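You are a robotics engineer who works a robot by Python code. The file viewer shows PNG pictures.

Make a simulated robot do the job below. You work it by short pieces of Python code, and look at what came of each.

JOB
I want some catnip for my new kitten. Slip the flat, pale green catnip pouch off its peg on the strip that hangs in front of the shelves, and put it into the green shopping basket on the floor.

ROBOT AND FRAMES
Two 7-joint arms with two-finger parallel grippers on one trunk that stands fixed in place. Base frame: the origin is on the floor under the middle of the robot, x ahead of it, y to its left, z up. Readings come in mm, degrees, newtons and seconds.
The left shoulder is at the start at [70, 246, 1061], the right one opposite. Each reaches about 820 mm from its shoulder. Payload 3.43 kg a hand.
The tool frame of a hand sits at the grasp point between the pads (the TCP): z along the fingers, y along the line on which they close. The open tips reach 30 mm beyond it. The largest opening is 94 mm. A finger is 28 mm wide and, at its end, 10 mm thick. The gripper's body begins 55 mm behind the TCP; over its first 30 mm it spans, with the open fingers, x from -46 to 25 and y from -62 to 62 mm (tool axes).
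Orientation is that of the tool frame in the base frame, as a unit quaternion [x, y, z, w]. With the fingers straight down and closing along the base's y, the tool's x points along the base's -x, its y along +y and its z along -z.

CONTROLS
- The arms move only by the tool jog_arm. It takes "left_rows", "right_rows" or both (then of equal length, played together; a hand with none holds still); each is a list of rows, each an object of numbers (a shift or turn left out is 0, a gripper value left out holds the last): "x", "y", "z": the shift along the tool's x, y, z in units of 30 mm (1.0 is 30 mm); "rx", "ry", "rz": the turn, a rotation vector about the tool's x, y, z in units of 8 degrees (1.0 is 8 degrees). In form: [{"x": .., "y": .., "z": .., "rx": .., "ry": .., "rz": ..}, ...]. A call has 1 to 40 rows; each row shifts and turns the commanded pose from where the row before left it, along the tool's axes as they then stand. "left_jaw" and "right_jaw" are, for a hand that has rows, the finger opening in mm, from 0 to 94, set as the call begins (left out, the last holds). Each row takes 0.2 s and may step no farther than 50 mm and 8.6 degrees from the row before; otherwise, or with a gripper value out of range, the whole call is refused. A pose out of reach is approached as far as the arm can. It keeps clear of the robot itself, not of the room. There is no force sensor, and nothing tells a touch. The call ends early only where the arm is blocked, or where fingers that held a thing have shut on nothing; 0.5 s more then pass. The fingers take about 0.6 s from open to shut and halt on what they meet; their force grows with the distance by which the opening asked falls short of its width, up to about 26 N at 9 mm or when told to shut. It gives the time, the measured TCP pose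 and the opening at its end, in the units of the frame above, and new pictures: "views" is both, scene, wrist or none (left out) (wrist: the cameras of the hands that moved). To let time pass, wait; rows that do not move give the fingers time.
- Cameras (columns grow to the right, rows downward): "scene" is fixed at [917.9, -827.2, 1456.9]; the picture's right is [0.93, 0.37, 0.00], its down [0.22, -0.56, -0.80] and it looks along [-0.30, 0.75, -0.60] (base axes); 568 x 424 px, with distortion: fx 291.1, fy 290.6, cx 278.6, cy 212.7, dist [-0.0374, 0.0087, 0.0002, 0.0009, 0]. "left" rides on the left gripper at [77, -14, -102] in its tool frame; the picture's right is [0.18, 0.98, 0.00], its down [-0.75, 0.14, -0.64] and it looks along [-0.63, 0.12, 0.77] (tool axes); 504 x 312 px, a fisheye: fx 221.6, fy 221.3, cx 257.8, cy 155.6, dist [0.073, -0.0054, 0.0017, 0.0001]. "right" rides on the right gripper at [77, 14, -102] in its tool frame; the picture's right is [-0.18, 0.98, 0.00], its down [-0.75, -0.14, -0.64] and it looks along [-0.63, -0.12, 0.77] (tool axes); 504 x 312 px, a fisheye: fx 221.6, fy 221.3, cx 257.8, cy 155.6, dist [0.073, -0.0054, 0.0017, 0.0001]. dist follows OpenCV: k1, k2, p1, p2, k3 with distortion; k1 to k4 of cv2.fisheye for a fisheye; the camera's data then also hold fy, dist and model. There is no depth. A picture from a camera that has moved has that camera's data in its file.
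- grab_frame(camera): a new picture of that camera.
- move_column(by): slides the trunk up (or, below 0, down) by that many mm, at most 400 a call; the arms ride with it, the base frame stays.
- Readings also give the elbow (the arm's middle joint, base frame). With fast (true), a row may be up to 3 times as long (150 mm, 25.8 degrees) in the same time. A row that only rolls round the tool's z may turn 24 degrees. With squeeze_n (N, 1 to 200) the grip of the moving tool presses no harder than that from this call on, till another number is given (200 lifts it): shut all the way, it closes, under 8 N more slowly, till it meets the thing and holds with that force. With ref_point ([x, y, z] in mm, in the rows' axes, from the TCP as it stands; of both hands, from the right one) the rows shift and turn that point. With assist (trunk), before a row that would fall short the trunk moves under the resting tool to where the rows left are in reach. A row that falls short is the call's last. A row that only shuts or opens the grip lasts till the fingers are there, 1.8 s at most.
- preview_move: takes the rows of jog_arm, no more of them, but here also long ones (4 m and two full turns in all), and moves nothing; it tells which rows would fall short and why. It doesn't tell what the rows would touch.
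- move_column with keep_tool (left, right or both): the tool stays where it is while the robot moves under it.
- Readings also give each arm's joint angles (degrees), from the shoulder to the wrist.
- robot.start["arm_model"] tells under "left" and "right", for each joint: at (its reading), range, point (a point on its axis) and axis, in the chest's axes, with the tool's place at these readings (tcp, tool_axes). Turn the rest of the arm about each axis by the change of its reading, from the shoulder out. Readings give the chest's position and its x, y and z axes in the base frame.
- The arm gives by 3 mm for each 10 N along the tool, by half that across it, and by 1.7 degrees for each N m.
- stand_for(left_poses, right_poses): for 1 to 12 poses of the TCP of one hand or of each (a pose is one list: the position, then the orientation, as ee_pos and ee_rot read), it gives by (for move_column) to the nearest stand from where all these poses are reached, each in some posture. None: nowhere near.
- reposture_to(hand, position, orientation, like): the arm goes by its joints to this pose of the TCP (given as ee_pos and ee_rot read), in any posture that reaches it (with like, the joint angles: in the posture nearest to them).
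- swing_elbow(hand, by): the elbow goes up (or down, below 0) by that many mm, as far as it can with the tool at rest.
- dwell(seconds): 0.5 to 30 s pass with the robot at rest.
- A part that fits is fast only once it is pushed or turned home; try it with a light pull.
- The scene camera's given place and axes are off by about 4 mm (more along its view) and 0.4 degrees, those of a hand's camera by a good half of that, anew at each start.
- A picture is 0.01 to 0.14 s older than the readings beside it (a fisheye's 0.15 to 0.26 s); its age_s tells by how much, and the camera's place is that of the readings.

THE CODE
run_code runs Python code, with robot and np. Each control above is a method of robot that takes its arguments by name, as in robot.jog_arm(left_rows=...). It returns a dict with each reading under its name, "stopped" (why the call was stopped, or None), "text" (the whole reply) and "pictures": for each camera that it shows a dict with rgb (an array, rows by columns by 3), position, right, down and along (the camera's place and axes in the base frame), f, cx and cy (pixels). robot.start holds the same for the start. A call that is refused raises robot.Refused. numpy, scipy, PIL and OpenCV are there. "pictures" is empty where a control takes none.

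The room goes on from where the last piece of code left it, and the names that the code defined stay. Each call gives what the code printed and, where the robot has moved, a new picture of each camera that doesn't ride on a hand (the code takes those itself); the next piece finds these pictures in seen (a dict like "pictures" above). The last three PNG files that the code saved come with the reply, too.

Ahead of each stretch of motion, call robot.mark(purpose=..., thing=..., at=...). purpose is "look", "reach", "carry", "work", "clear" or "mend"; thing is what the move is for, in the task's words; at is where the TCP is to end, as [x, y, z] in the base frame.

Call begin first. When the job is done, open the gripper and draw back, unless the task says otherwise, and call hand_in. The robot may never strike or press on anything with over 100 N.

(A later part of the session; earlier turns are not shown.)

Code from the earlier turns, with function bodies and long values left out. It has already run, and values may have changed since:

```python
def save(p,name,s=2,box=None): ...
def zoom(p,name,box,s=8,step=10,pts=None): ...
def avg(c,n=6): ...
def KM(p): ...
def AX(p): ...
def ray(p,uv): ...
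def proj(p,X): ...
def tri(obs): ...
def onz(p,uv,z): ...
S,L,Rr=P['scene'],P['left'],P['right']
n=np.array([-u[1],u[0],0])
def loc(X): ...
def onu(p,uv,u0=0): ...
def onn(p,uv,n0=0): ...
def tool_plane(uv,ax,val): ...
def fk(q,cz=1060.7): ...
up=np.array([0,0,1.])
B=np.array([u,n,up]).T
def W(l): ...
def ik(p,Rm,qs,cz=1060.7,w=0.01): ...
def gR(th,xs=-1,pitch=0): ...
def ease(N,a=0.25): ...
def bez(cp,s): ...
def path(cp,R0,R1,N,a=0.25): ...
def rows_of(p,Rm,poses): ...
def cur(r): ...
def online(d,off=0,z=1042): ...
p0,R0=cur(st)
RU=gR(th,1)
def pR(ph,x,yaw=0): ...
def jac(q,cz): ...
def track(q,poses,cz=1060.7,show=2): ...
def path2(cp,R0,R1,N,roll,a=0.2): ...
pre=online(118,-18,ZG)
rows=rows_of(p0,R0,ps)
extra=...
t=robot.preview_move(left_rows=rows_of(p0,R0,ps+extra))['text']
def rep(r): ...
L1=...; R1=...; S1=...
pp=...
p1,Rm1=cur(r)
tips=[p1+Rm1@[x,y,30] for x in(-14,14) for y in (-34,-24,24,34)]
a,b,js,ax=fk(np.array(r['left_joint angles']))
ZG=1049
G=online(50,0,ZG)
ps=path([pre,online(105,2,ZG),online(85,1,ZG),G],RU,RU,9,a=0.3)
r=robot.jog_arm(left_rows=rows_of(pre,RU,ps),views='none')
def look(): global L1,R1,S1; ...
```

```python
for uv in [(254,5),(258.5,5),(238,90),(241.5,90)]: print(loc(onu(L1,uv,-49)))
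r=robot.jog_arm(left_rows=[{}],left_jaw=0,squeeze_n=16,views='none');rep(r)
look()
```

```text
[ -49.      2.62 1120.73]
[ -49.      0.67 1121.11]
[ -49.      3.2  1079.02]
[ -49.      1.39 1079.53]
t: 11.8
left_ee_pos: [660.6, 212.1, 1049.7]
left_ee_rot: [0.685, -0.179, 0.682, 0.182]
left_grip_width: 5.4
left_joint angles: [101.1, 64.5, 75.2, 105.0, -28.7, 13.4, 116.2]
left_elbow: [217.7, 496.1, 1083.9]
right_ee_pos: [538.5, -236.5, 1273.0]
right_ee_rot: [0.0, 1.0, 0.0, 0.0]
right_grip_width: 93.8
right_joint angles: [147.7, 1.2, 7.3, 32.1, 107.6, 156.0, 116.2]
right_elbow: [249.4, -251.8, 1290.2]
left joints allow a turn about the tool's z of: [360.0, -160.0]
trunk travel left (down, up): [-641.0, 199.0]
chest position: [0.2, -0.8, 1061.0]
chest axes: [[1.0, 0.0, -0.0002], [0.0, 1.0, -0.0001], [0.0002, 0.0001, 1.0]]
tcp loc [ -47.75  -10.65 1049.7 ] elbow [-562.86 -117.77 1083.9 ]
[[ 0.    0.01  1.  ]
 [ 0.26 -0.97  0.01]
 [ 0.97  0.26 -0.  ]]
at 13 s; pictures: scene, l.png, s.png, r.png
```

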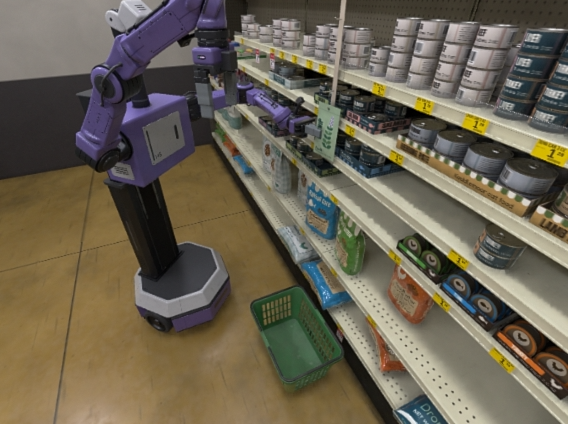

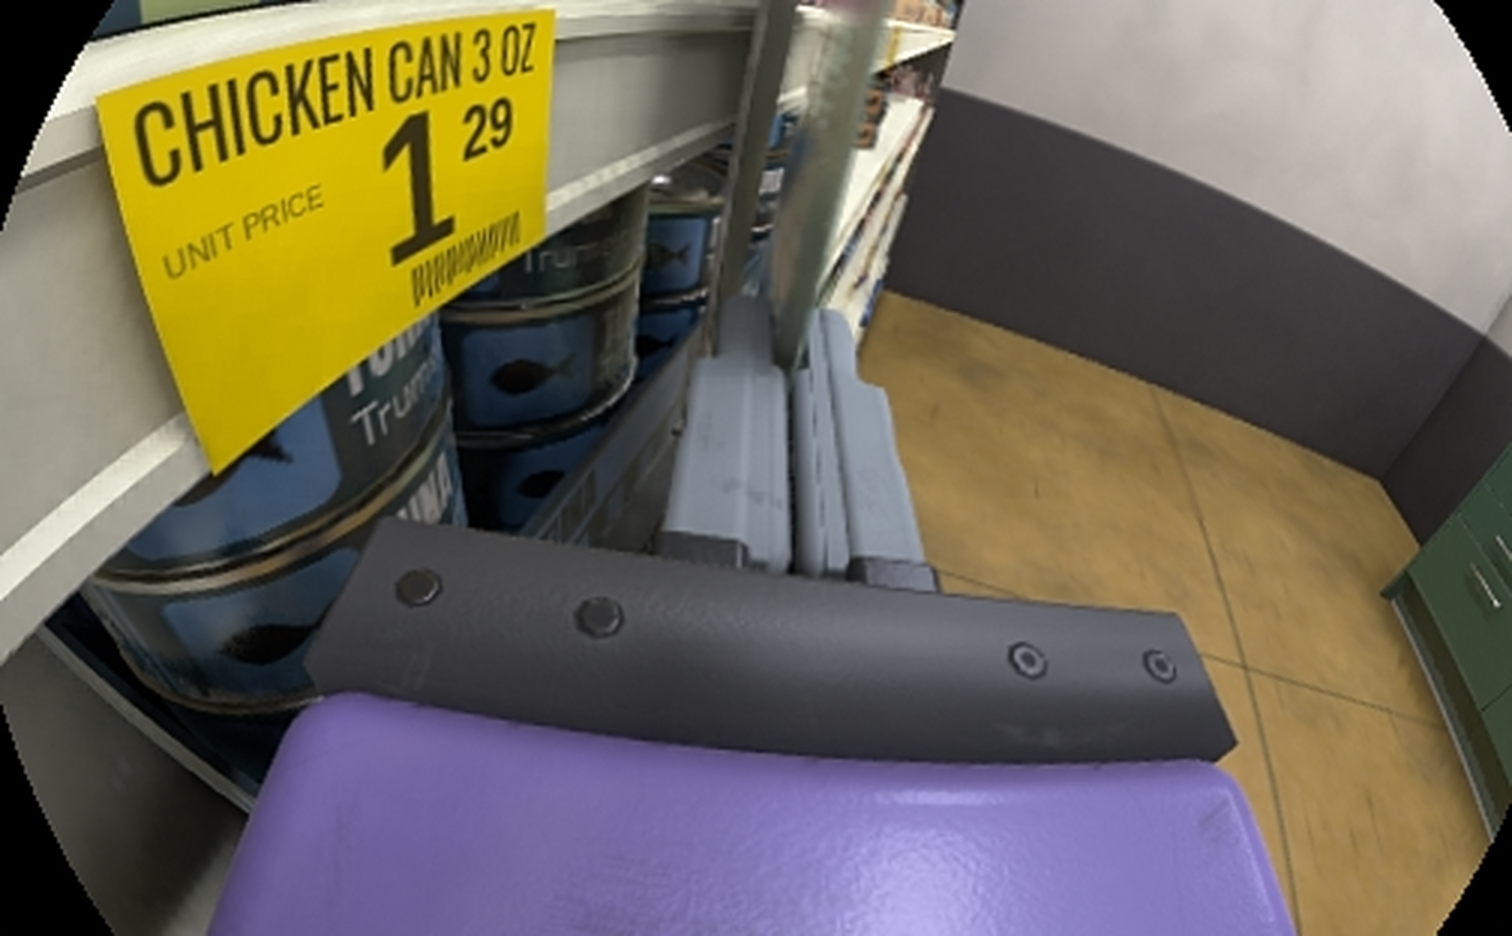

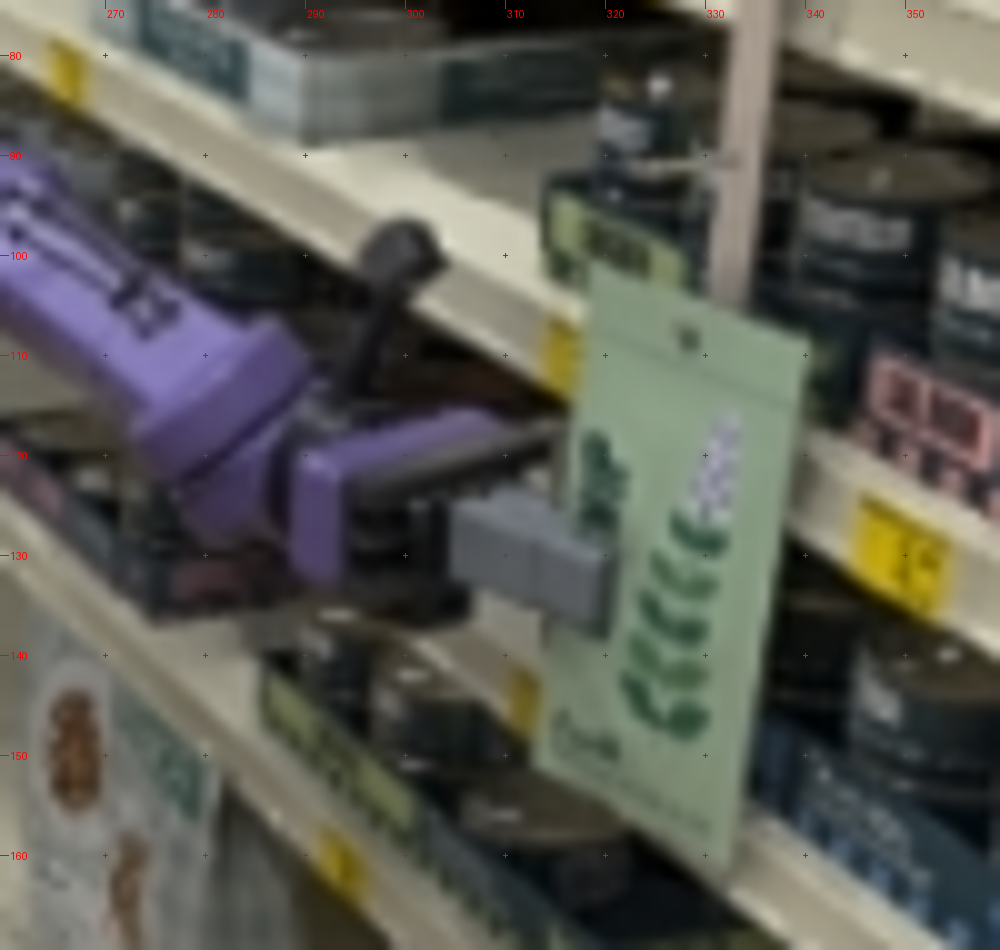

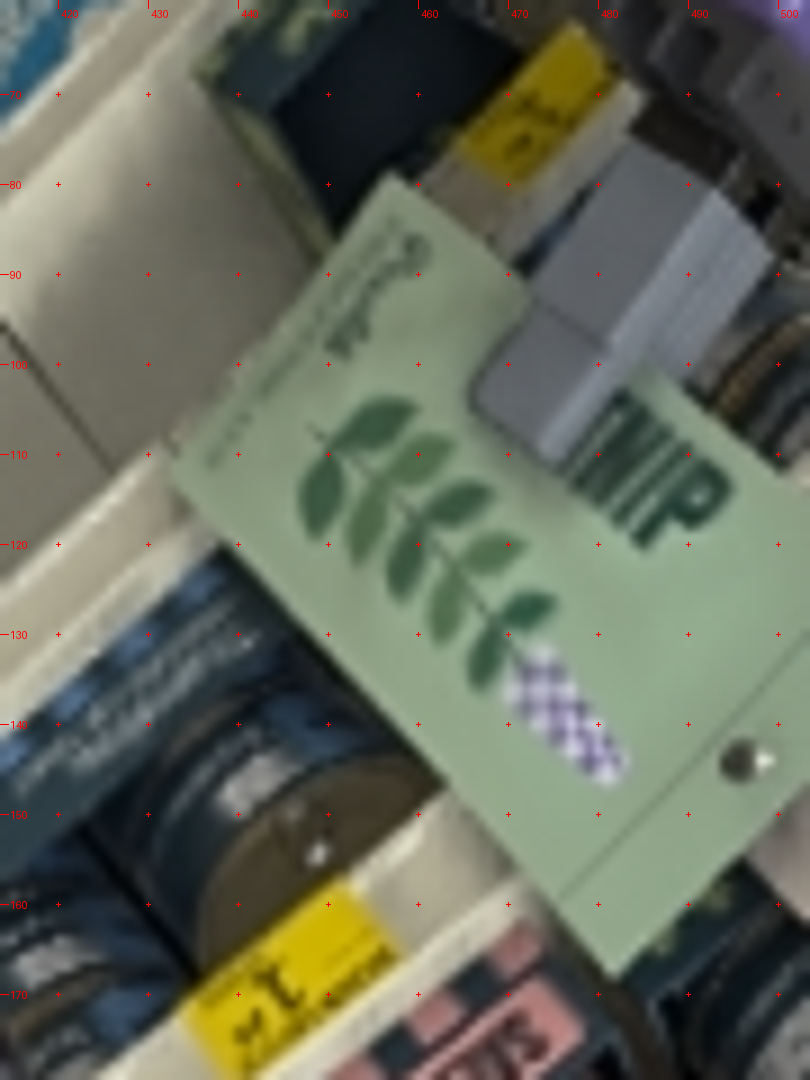

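```python
print(loc(onu(R1,(495.8,144.1),0.3)),loc(onu(Rr,(496.3,144.3),0.3)),loc(onn(R1,(495.8,144.1),2.3)))
steps=[(-1.5,2),(-4,3),(-7,4.5),(-10,6.5),(-13.5,8.5),(-18,10.5),(-24,12),(-30,12.5)]
ps=[(G+n*a+up*b,RU) for a,b in steps]
robot.mark(purpose='work',thing='catnip pouch, slip it off its peg',at=[float(v) for v in ps[-1][0]])
r=robot.jog_arm(left_rows=rows_of(G,RU,ps),views='none');rep(r)
C=ps[-1][0]
look()
```

```text
[   0.3     4.14 1143.66] [   0.3     1.83 1145.96] [   0.74    2.3  1144.57]
rows 8 max step 6.18465843842653 0.0
t: 14.9
left_ee_pos: [637.4, 190.5, 1061.8]
left_ee_rot: [0.685, -0.179, 0.683, 0.181]
left_grip_width: 5.4
left_joint angles: [109.0, 64.7, 68.4, 111.0, -22.2, 19.0, 109.9]
left_elbow: [214.2, 496.1, 1096.7]
right_ee_pos: [538.4, -236.5, 1273.0]
right_ee_rot: [0.0, 1.0, 0.0, 0.0]
right_grip_width: 93.8
right_joint angles: [147.7, 1.2, 7.3, 32.1, 107.6, 156.0, 116.1]
right_elbow: [249.4, -251.8, 1290.2]
left joints allow a turn about the tool's z of: [360.0, -150.0]
trunk travel left (down, up): [-641.0, 199.0]
chest position: [0.1, -0.9, 1061.0]
chest axes: [[1.0, 0.0, -0.0001], [0.0, 1.0, 0.0], [0.0001, 0.0, 1.0]]
tcp loc [ -49.2   -42.32 1061.8 ] elbow [-565.36 -120.22 1096.7 ]
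[[ 0.    0.    1.  ]
 [ 0.26 -0.97  0.  ]
 [ 0.97  0.26 -0.  ]]
at 16 s; pictures: scene, l.png, s.png, r.png
```

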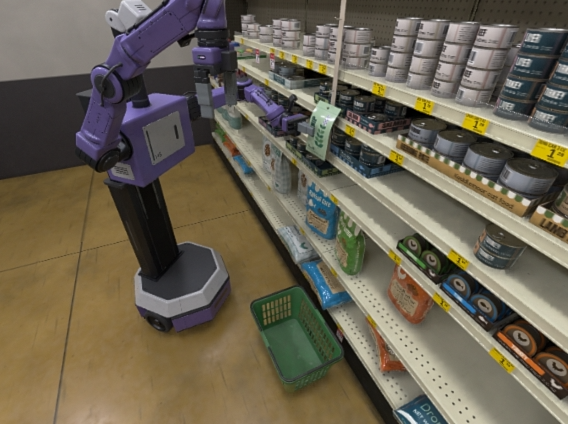

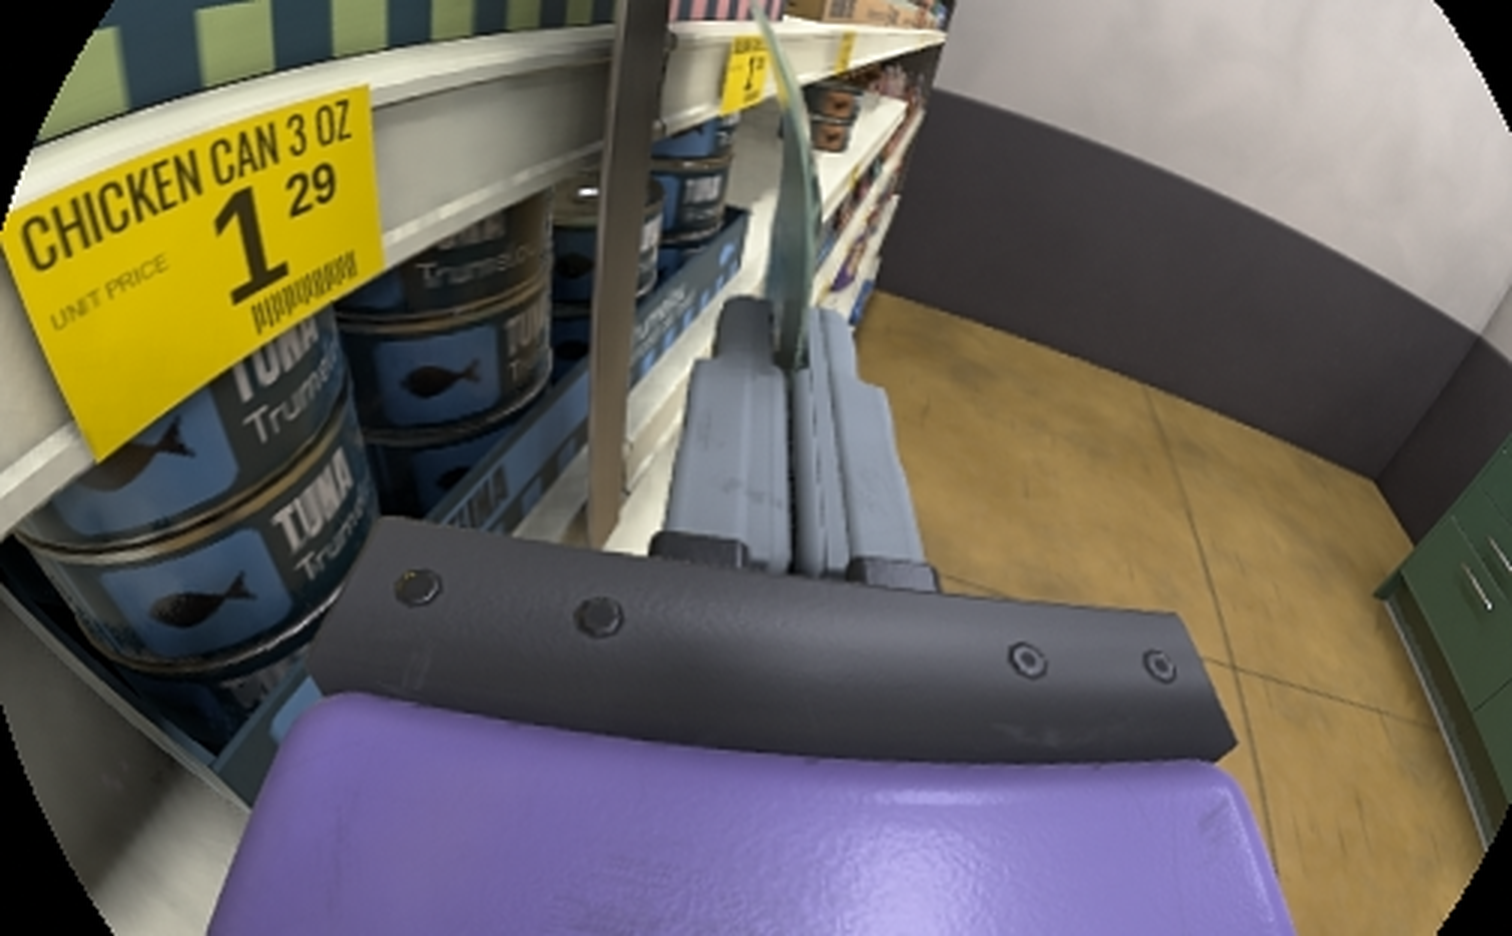

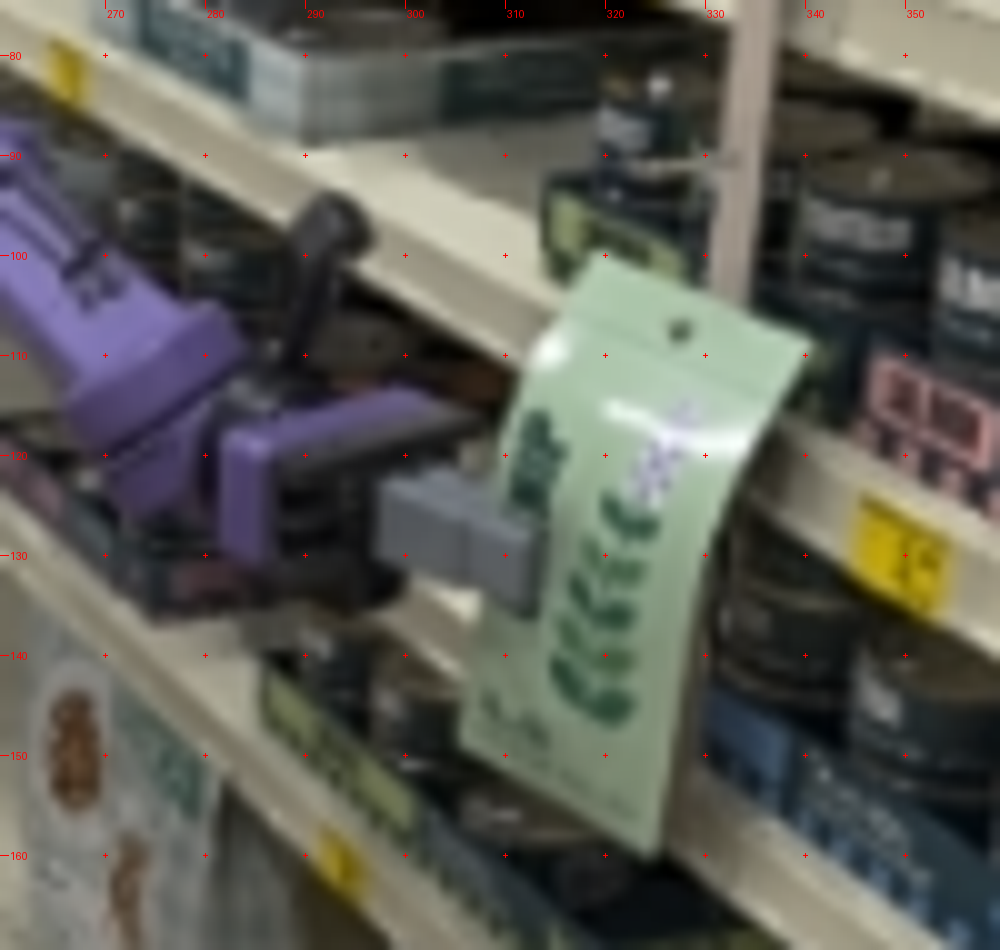

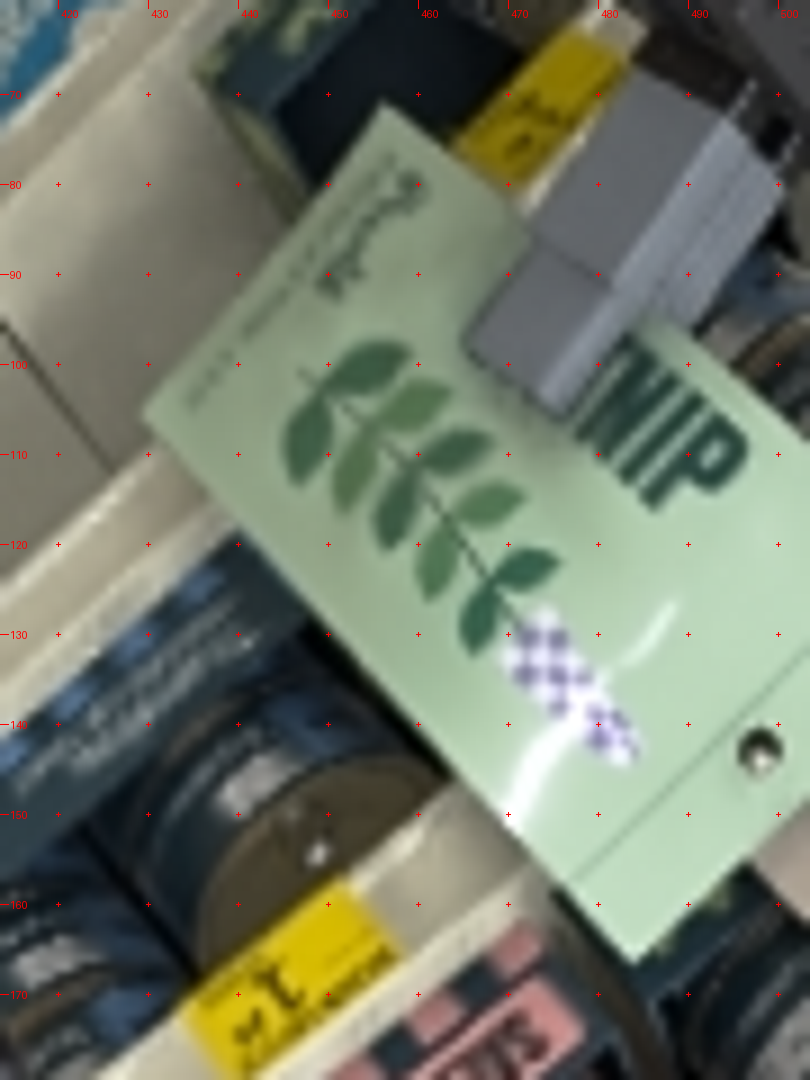

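```python
S1=avg('scene',12);R1=avg('right',12)
for nm,o in {'hole':[(S1,(327.5,107.5)),(R1,(498,143))],'TR':[(S1,(340.7,108.7)),(R1,(484,166.5))],'BR':[(S1,(324.7,160.5)),(R1,(429.2,105.5))],'BL':[(S1,(305.3,149)),(R1,(456,70.7))]}.items():
    X,e=tri(o);print(nm,loc(X),e)
print('TL',loc(onu(S1,(319,99.7),-48)),'hole',loc(onu(S1,(327.5,107.5),0)),'TR',loc(onu(S1,(340.7,108.7),48)))
for uv in [(340.7,108.7),(337.5,115),(334,121),(331,129),(328.5,139),(326.5,150),(324.7,160.5)]: print(loc(onu(S1,uv,47.5)))
zoom(S1,'s.png',(310,80,350,125),24,5);zoom(R1,'r.png',(480,128,504,170),24,5);zoom(L1,'l.png',(180,0,300,190),6)
```

```text
hole [  -2.51   -2.72 1149.23] [-0.26  0.57  0.26  0.26]
TR [  45.12   19.07 1156.25] [-0.19  0.44  0.2   0.22]
BR [ 41.27 -21.32 970.89] [-0.19  0.22  0.13  0.14]
BL [-55.96 -50.99 981.83] [-0.2   0.23  0.12  0.12]
TL [ -48.    -10.62 1166.96] hole [  -0.     -3.54 1151.9 ] TR [  48.     17.54 1158.65]
[  47.5    17.9  1158.46]
[  47.5     7.97 1138.5 ]
[  47.5    -3.48 1119.44]
[  47.5   -12.16 1092.59]
[  47.5   -18.11 1057.22]
[  47.5   -21.69 1016.22]
[ 47.5  -24.78 975.27]
at 16 s; pictures: s.png, r.png, l.png
```

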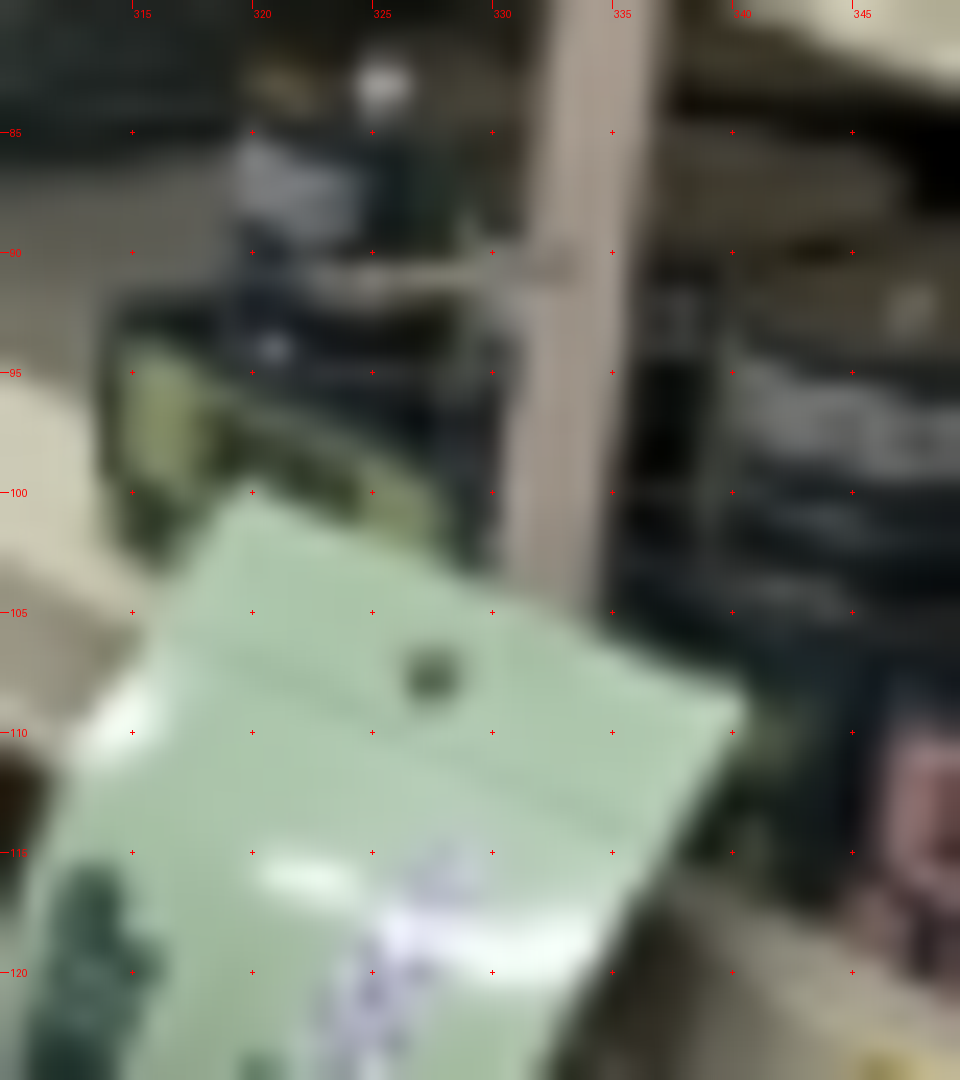

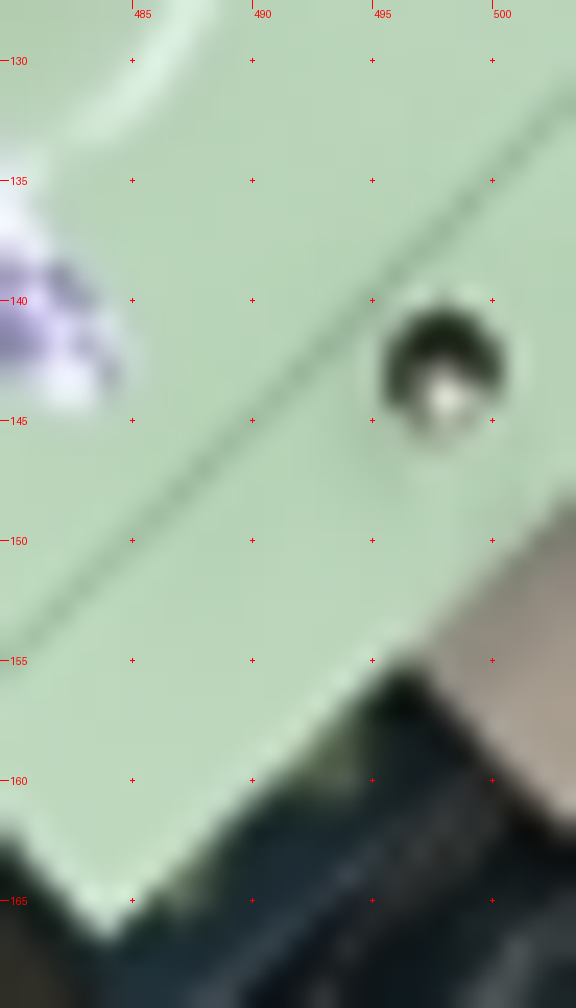

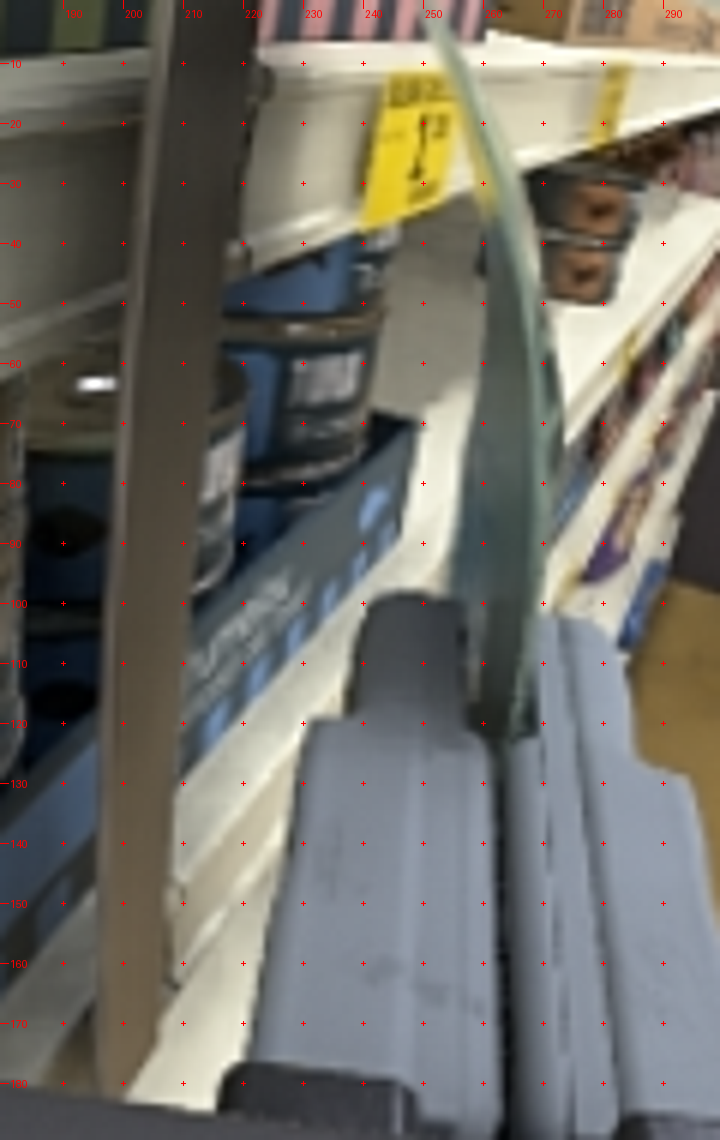

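```python
steps=[(0.5,0,2.5),(1,0,5.5),(1.5,0,8.5),(1.5,-0.5,11.5),(1.5,-1,14)]
ps=[(C+B@np.array(s),RU) for s in steps]
robot.mark(purpose='work',thing='catnip pouch, lift it over the peg tip',at=[float(v) for v in ps[-1][0]])
r=robot.jog_arm(left_rows=rows_of(C,RU,ps),left_jaw=0,squeeze_n=200,views='none');rep(r)
C=ps[-1][0]
look()
```

```text
rows 5 max step 3.0413812651491168 0.0
t: 17.0
left_ee_pos: [638.3, 189.2, 1073.5]
left_ee_rot: [0.685, -0.179, 0.682, 0.181]
left_grip_width: 5.4
left_joint angles: [112.6, 64.0, 66.4, 110.9, -18.4, 18.6, 108.2]
left_elbow: [214.7, 492.8, 1111.1]
right_ee_pos: [538.4, -236.5, 1273.1]
right_ee_rot: [0.0, 1.0, 0.0, 0.0]
right_grip_width: 93.8
right_joint angles: [147.7, 1.2, 7.3, 32.1, 107.6, 156.0, 116.2]
right_elbow: [249.4, -251.8, 1290.2]
left joints allow a turn about the tool's z of: [360.0, -150.0]
trunk travel left (down, up): [-641.0, 199.0]
chest position: [0.1, -0.8, 1061.0]
chest axes: [[1.0, 0.0, -0.0001], [0.0, 1.0, -0.0001], [0.0001, 0.0001, 1.0]]
tcp loc [ -47.65  -42.62 1073.5 ] elbow [-562.69 -122.23 1111.1 ]
[[ 0.    0.01  1.  ]
 [ 0.26 -0.97  0.  ]
 [ 0.97  0.26 -0.  ]]
at 17 s; pictures: scene, l.png, s.png, r.png
```

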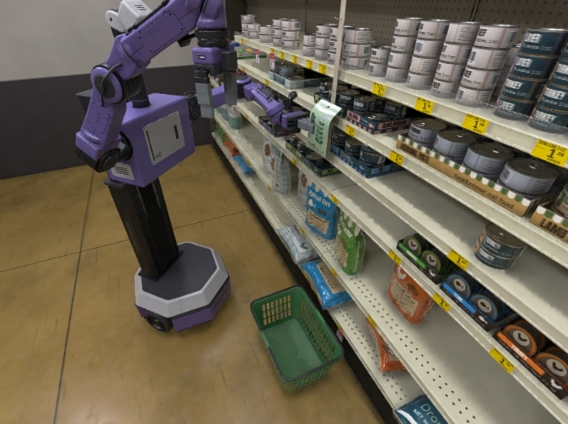

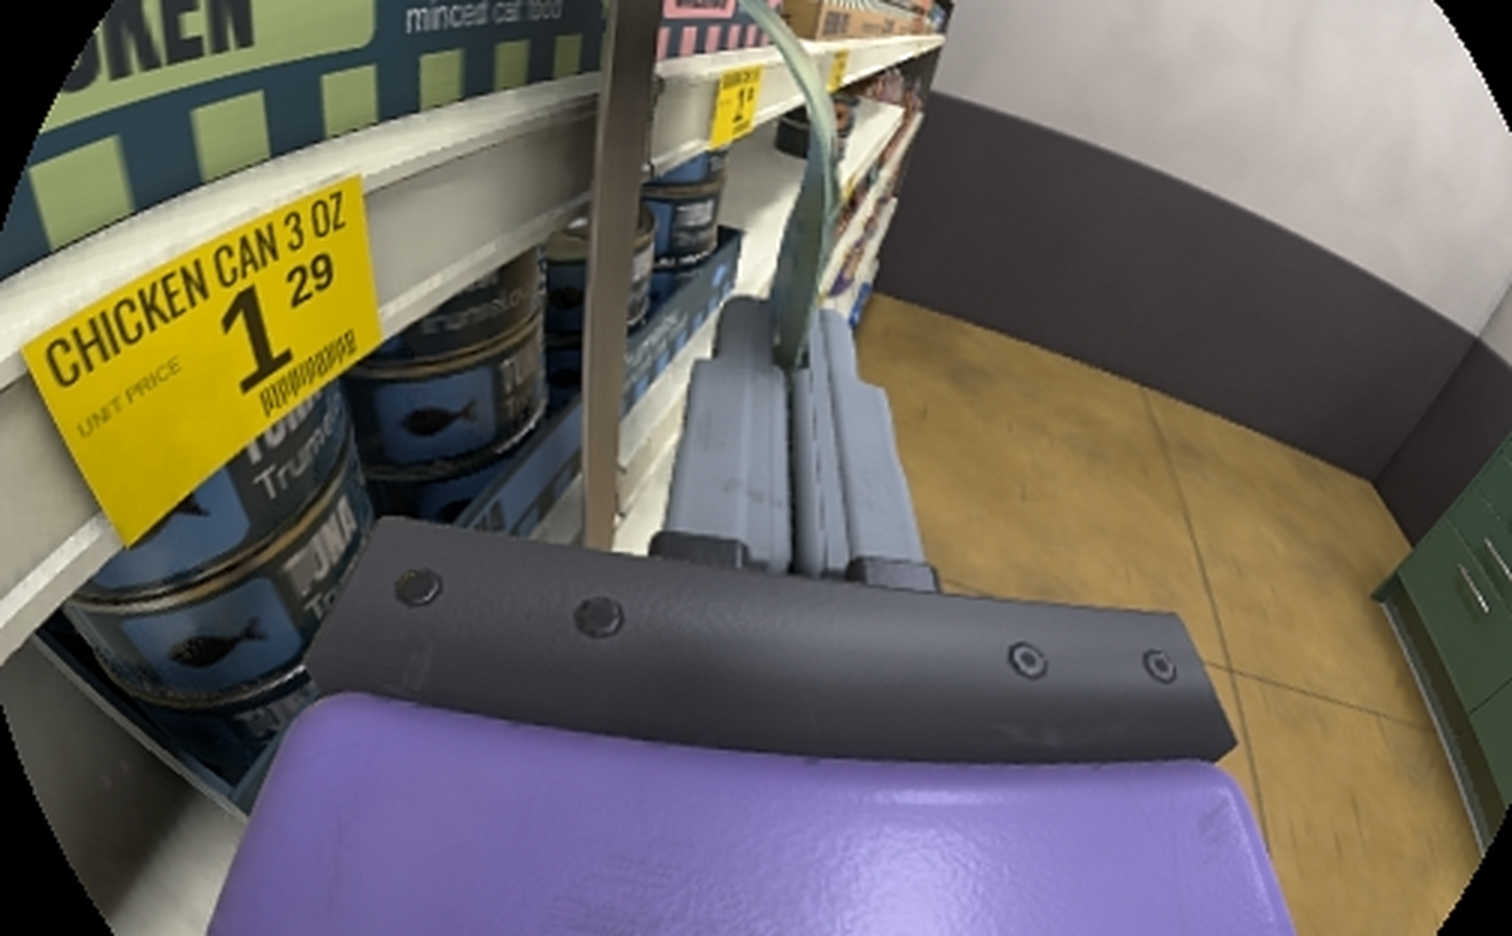

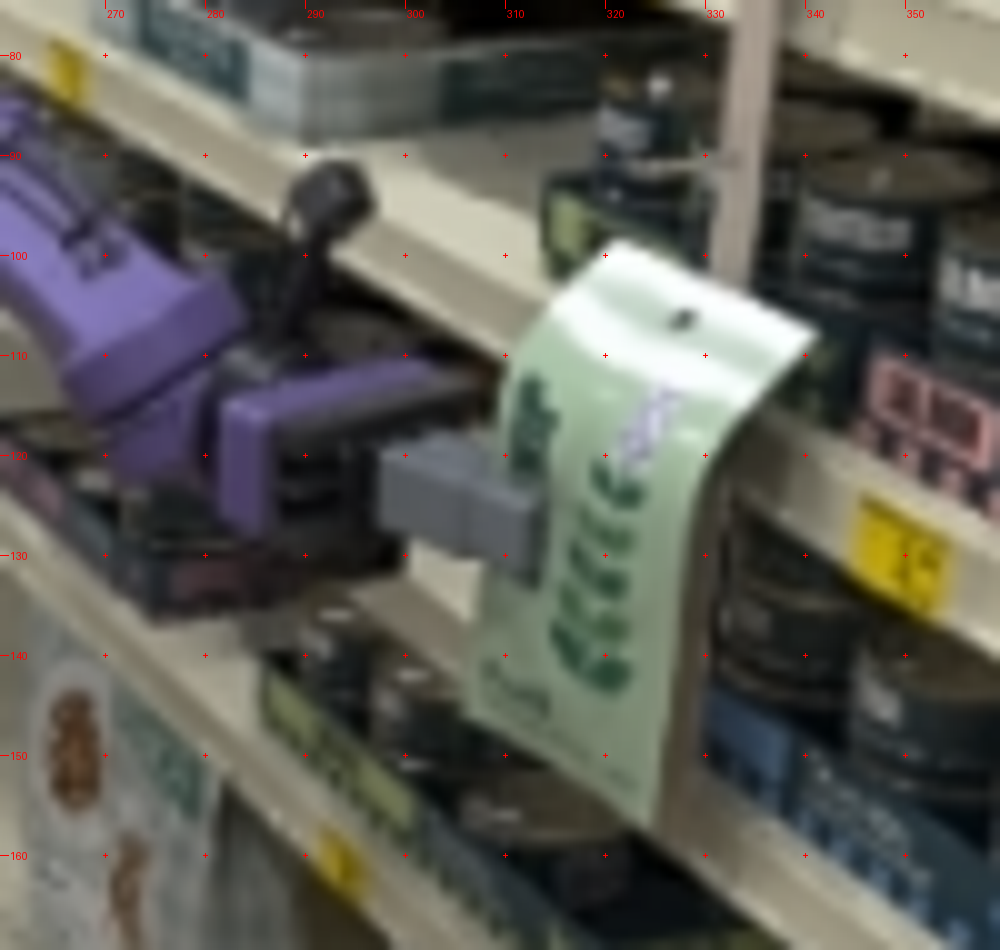

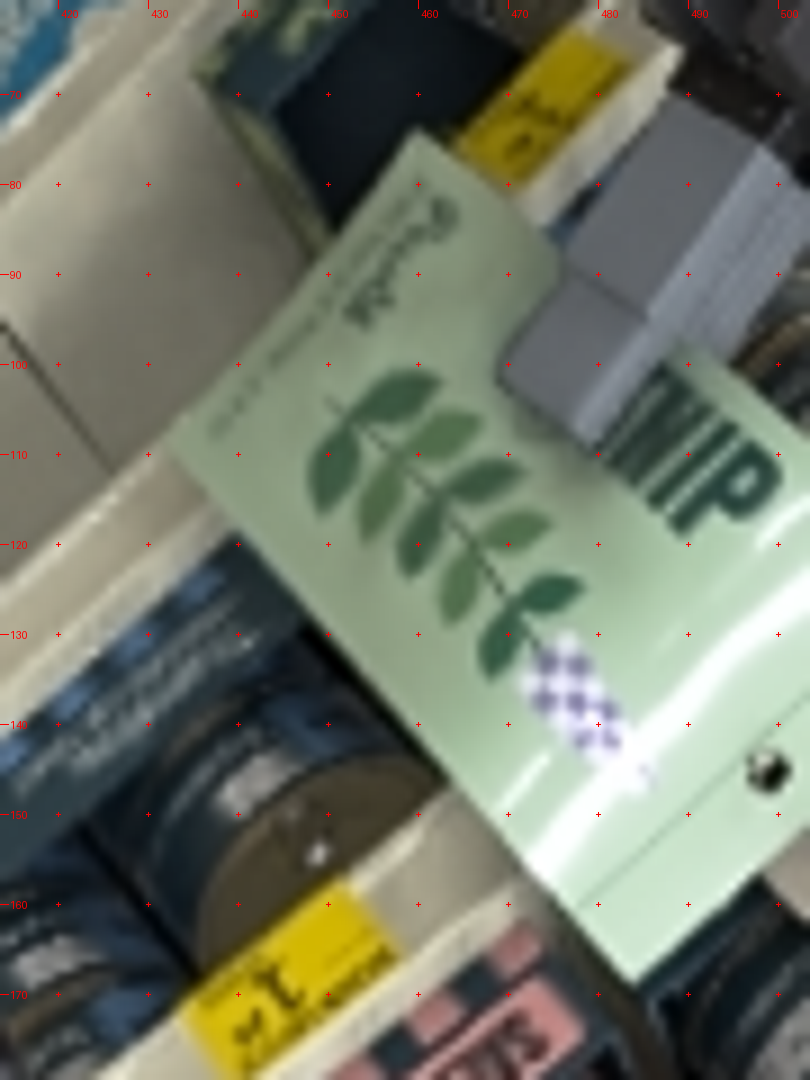

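```python
S1=avg('scene',12);R1=avg('right',12)
for nm,o in {'hole':[(S1,(327.8,106.3)),(R1,(498.9,145))],'TR':[(S1,(341.5,107.7)),(R1,(484,169))],'BR':[(S1,(324.7,157.5)),(R1,(432,108.5))],'BL':[(S1,(305.8,146)),(R1,(459.7,73.7))]}.items():
    X,e=tri(o);print(nm,loc(X),e)
print('TL',loc(onu(S1,(321,98.3),-48)),'hole',loc(onu(S1,(327.8,106.3),0)))
for uv in [(341.5,107.7),(336,114),(331.5,120),(329.3,126),(327.5,136),(326,147),(324.7,157.5)]: print(loc(onu(S1,uv,47.5)))
for uv in [(252,0),(265,15),(274,35),(278,55),(276,78),(271,100),(266,120)]: print(loc(onu(L1,uv,-48)))
zoom(S1,'s.png',(305,85,345,125),24,5);zoom(R1,'r.png',(480,128,504,170),24,5);zoom(S1,'l.png',(328,10,348,26),40,5)
```

```text
hole [  -0.84   -3.07 1153.77] [-0.26  0.59  0.26  0.27]
TR [  48.31   19.46 1160.25] [-0.21  0.5   0.23  0.25]
BR [ 42.47 -22.83 984.67] [-0.02  0.03  0.02  0.02]
BL [-54.73 -49.98 994.9 ] [-0.14  0.16  0.09  0.09]
TL [ -48.     -2.82 1170.96] hole [   0.     -2.78 1155.92]
[  47.5    20.64 1161.46]
[  47.5     1.42 1142.72]
[  47.5   -14.06 1124.33]
[  47.5   -20.41 1104.41]
[  47.5   -23.56 1069.13]
[  47.5   -25.13 1028.37]
[ 47.5  -26.11 987.58]
[ -48.    -26.24 1149.46]
[ -48.    -33.03 1144.27]
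[ -48.    -38.67 1136.71]
[ -48.    -42.39 1128.48]
[ -48.    -43.99 1117.71]
[ -48.    -44.21 1106.11]
[ -48.    -44.2  1094.41]
at 17 s; pictures: s.png, r.png, l.png
```

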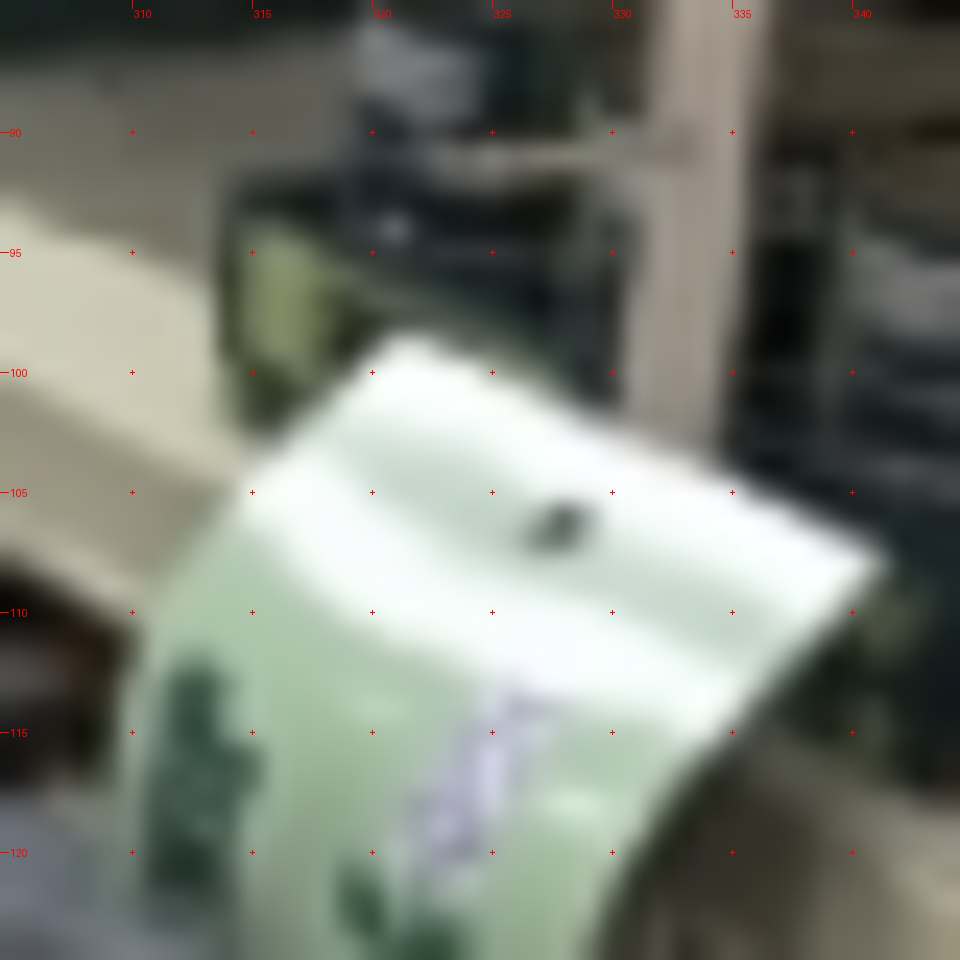

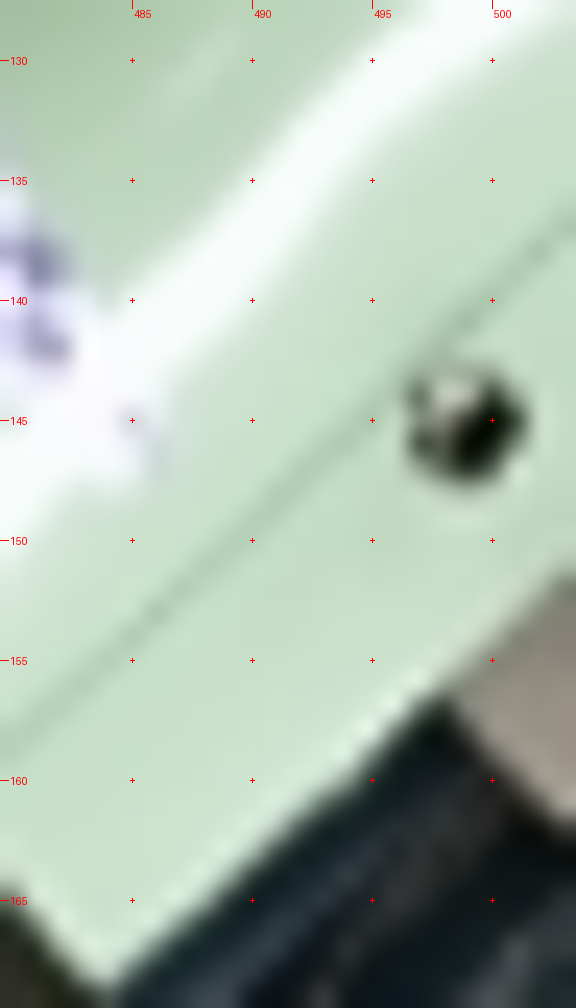

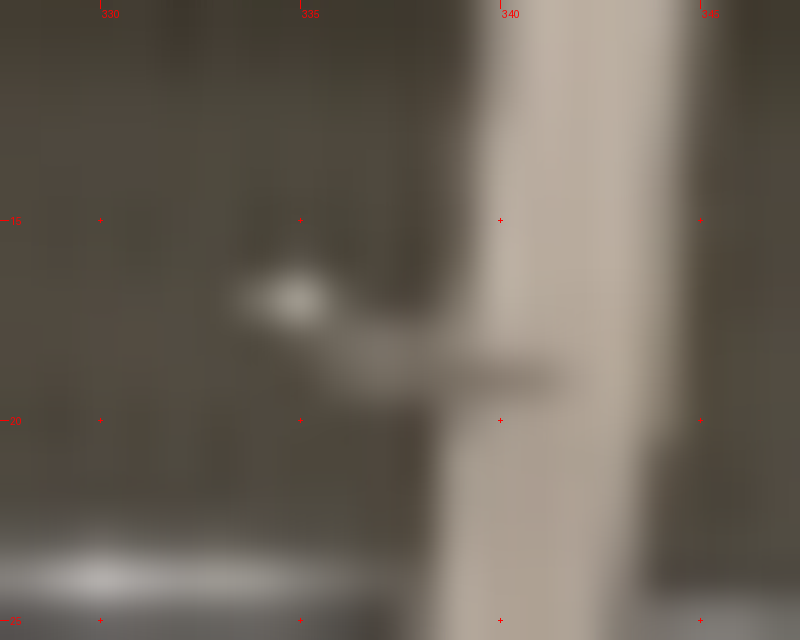

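```python
steps=[(0,-3,0.5),(0,-7,1.5),(0,-11,3.5),(0,-15,6),(0,-19,8.5),(0,-23,11.5),(0,-26,14)]
ps=[(C+B@np.array(s),RU) for s in steps]
robot.mark(purpose='work',thing='catnip pouch, slip it off its peg',at=[float(v) for v in ps[-1][0]])
r=robot.jog_arm(left_rows=rows_of(C,RU,ps),views='none');rep(r)
C=ps[-1][0]
look()
```

```text
rows 7 max step 5.000000000000001 0.0
t: 18.9
left_ee_pos: [619.0, 171.9, 1089.8]
left_ee_rot: [0.685, -0.179, 0.682, 0.182]
left_grip_width: 5.4
left_joint angles: [118.8, 63.5, 62.5, 115.4, -13.0, 22.8, 103.5]
left_elbow: [212.0, 493.1, 1121.6]
right_ee_pos: [538.4, -236.5, 1273.0]
right_ee_rot: [0.0, 1.0, 0.0, 0.0]
right_grip_width: 93.8
right_joint angles: [147.7, 1.2, 7.3, 32.1, 107.6, 156.0, 116.1]
right_elbow: [249.4, -251.8, 1290.2]
left joints allow a turn about the tool's z of: [340.0, -150.0]
trunk travel left (down, up): [-641.0, 199.0]
chest position: [0.1, -0.8, 1061.0]
chest axes: [[1.0, 0.0, -0.0001], [0.0, 1.0, -0.0001], [0.0001, 0.0001, 1.0]]
tcp loc [ -49.33  -68.48 1089.8 ] elbow [-564.83 -123.91 1121.6 ]
[[ 0.    0.01  1.  ]
 [ 0.26 -0.97  0.01]
 [ 0.97  0.26 -0.  ]]
at 20 s; pictures: scene, l.png, s.png, r.png
```

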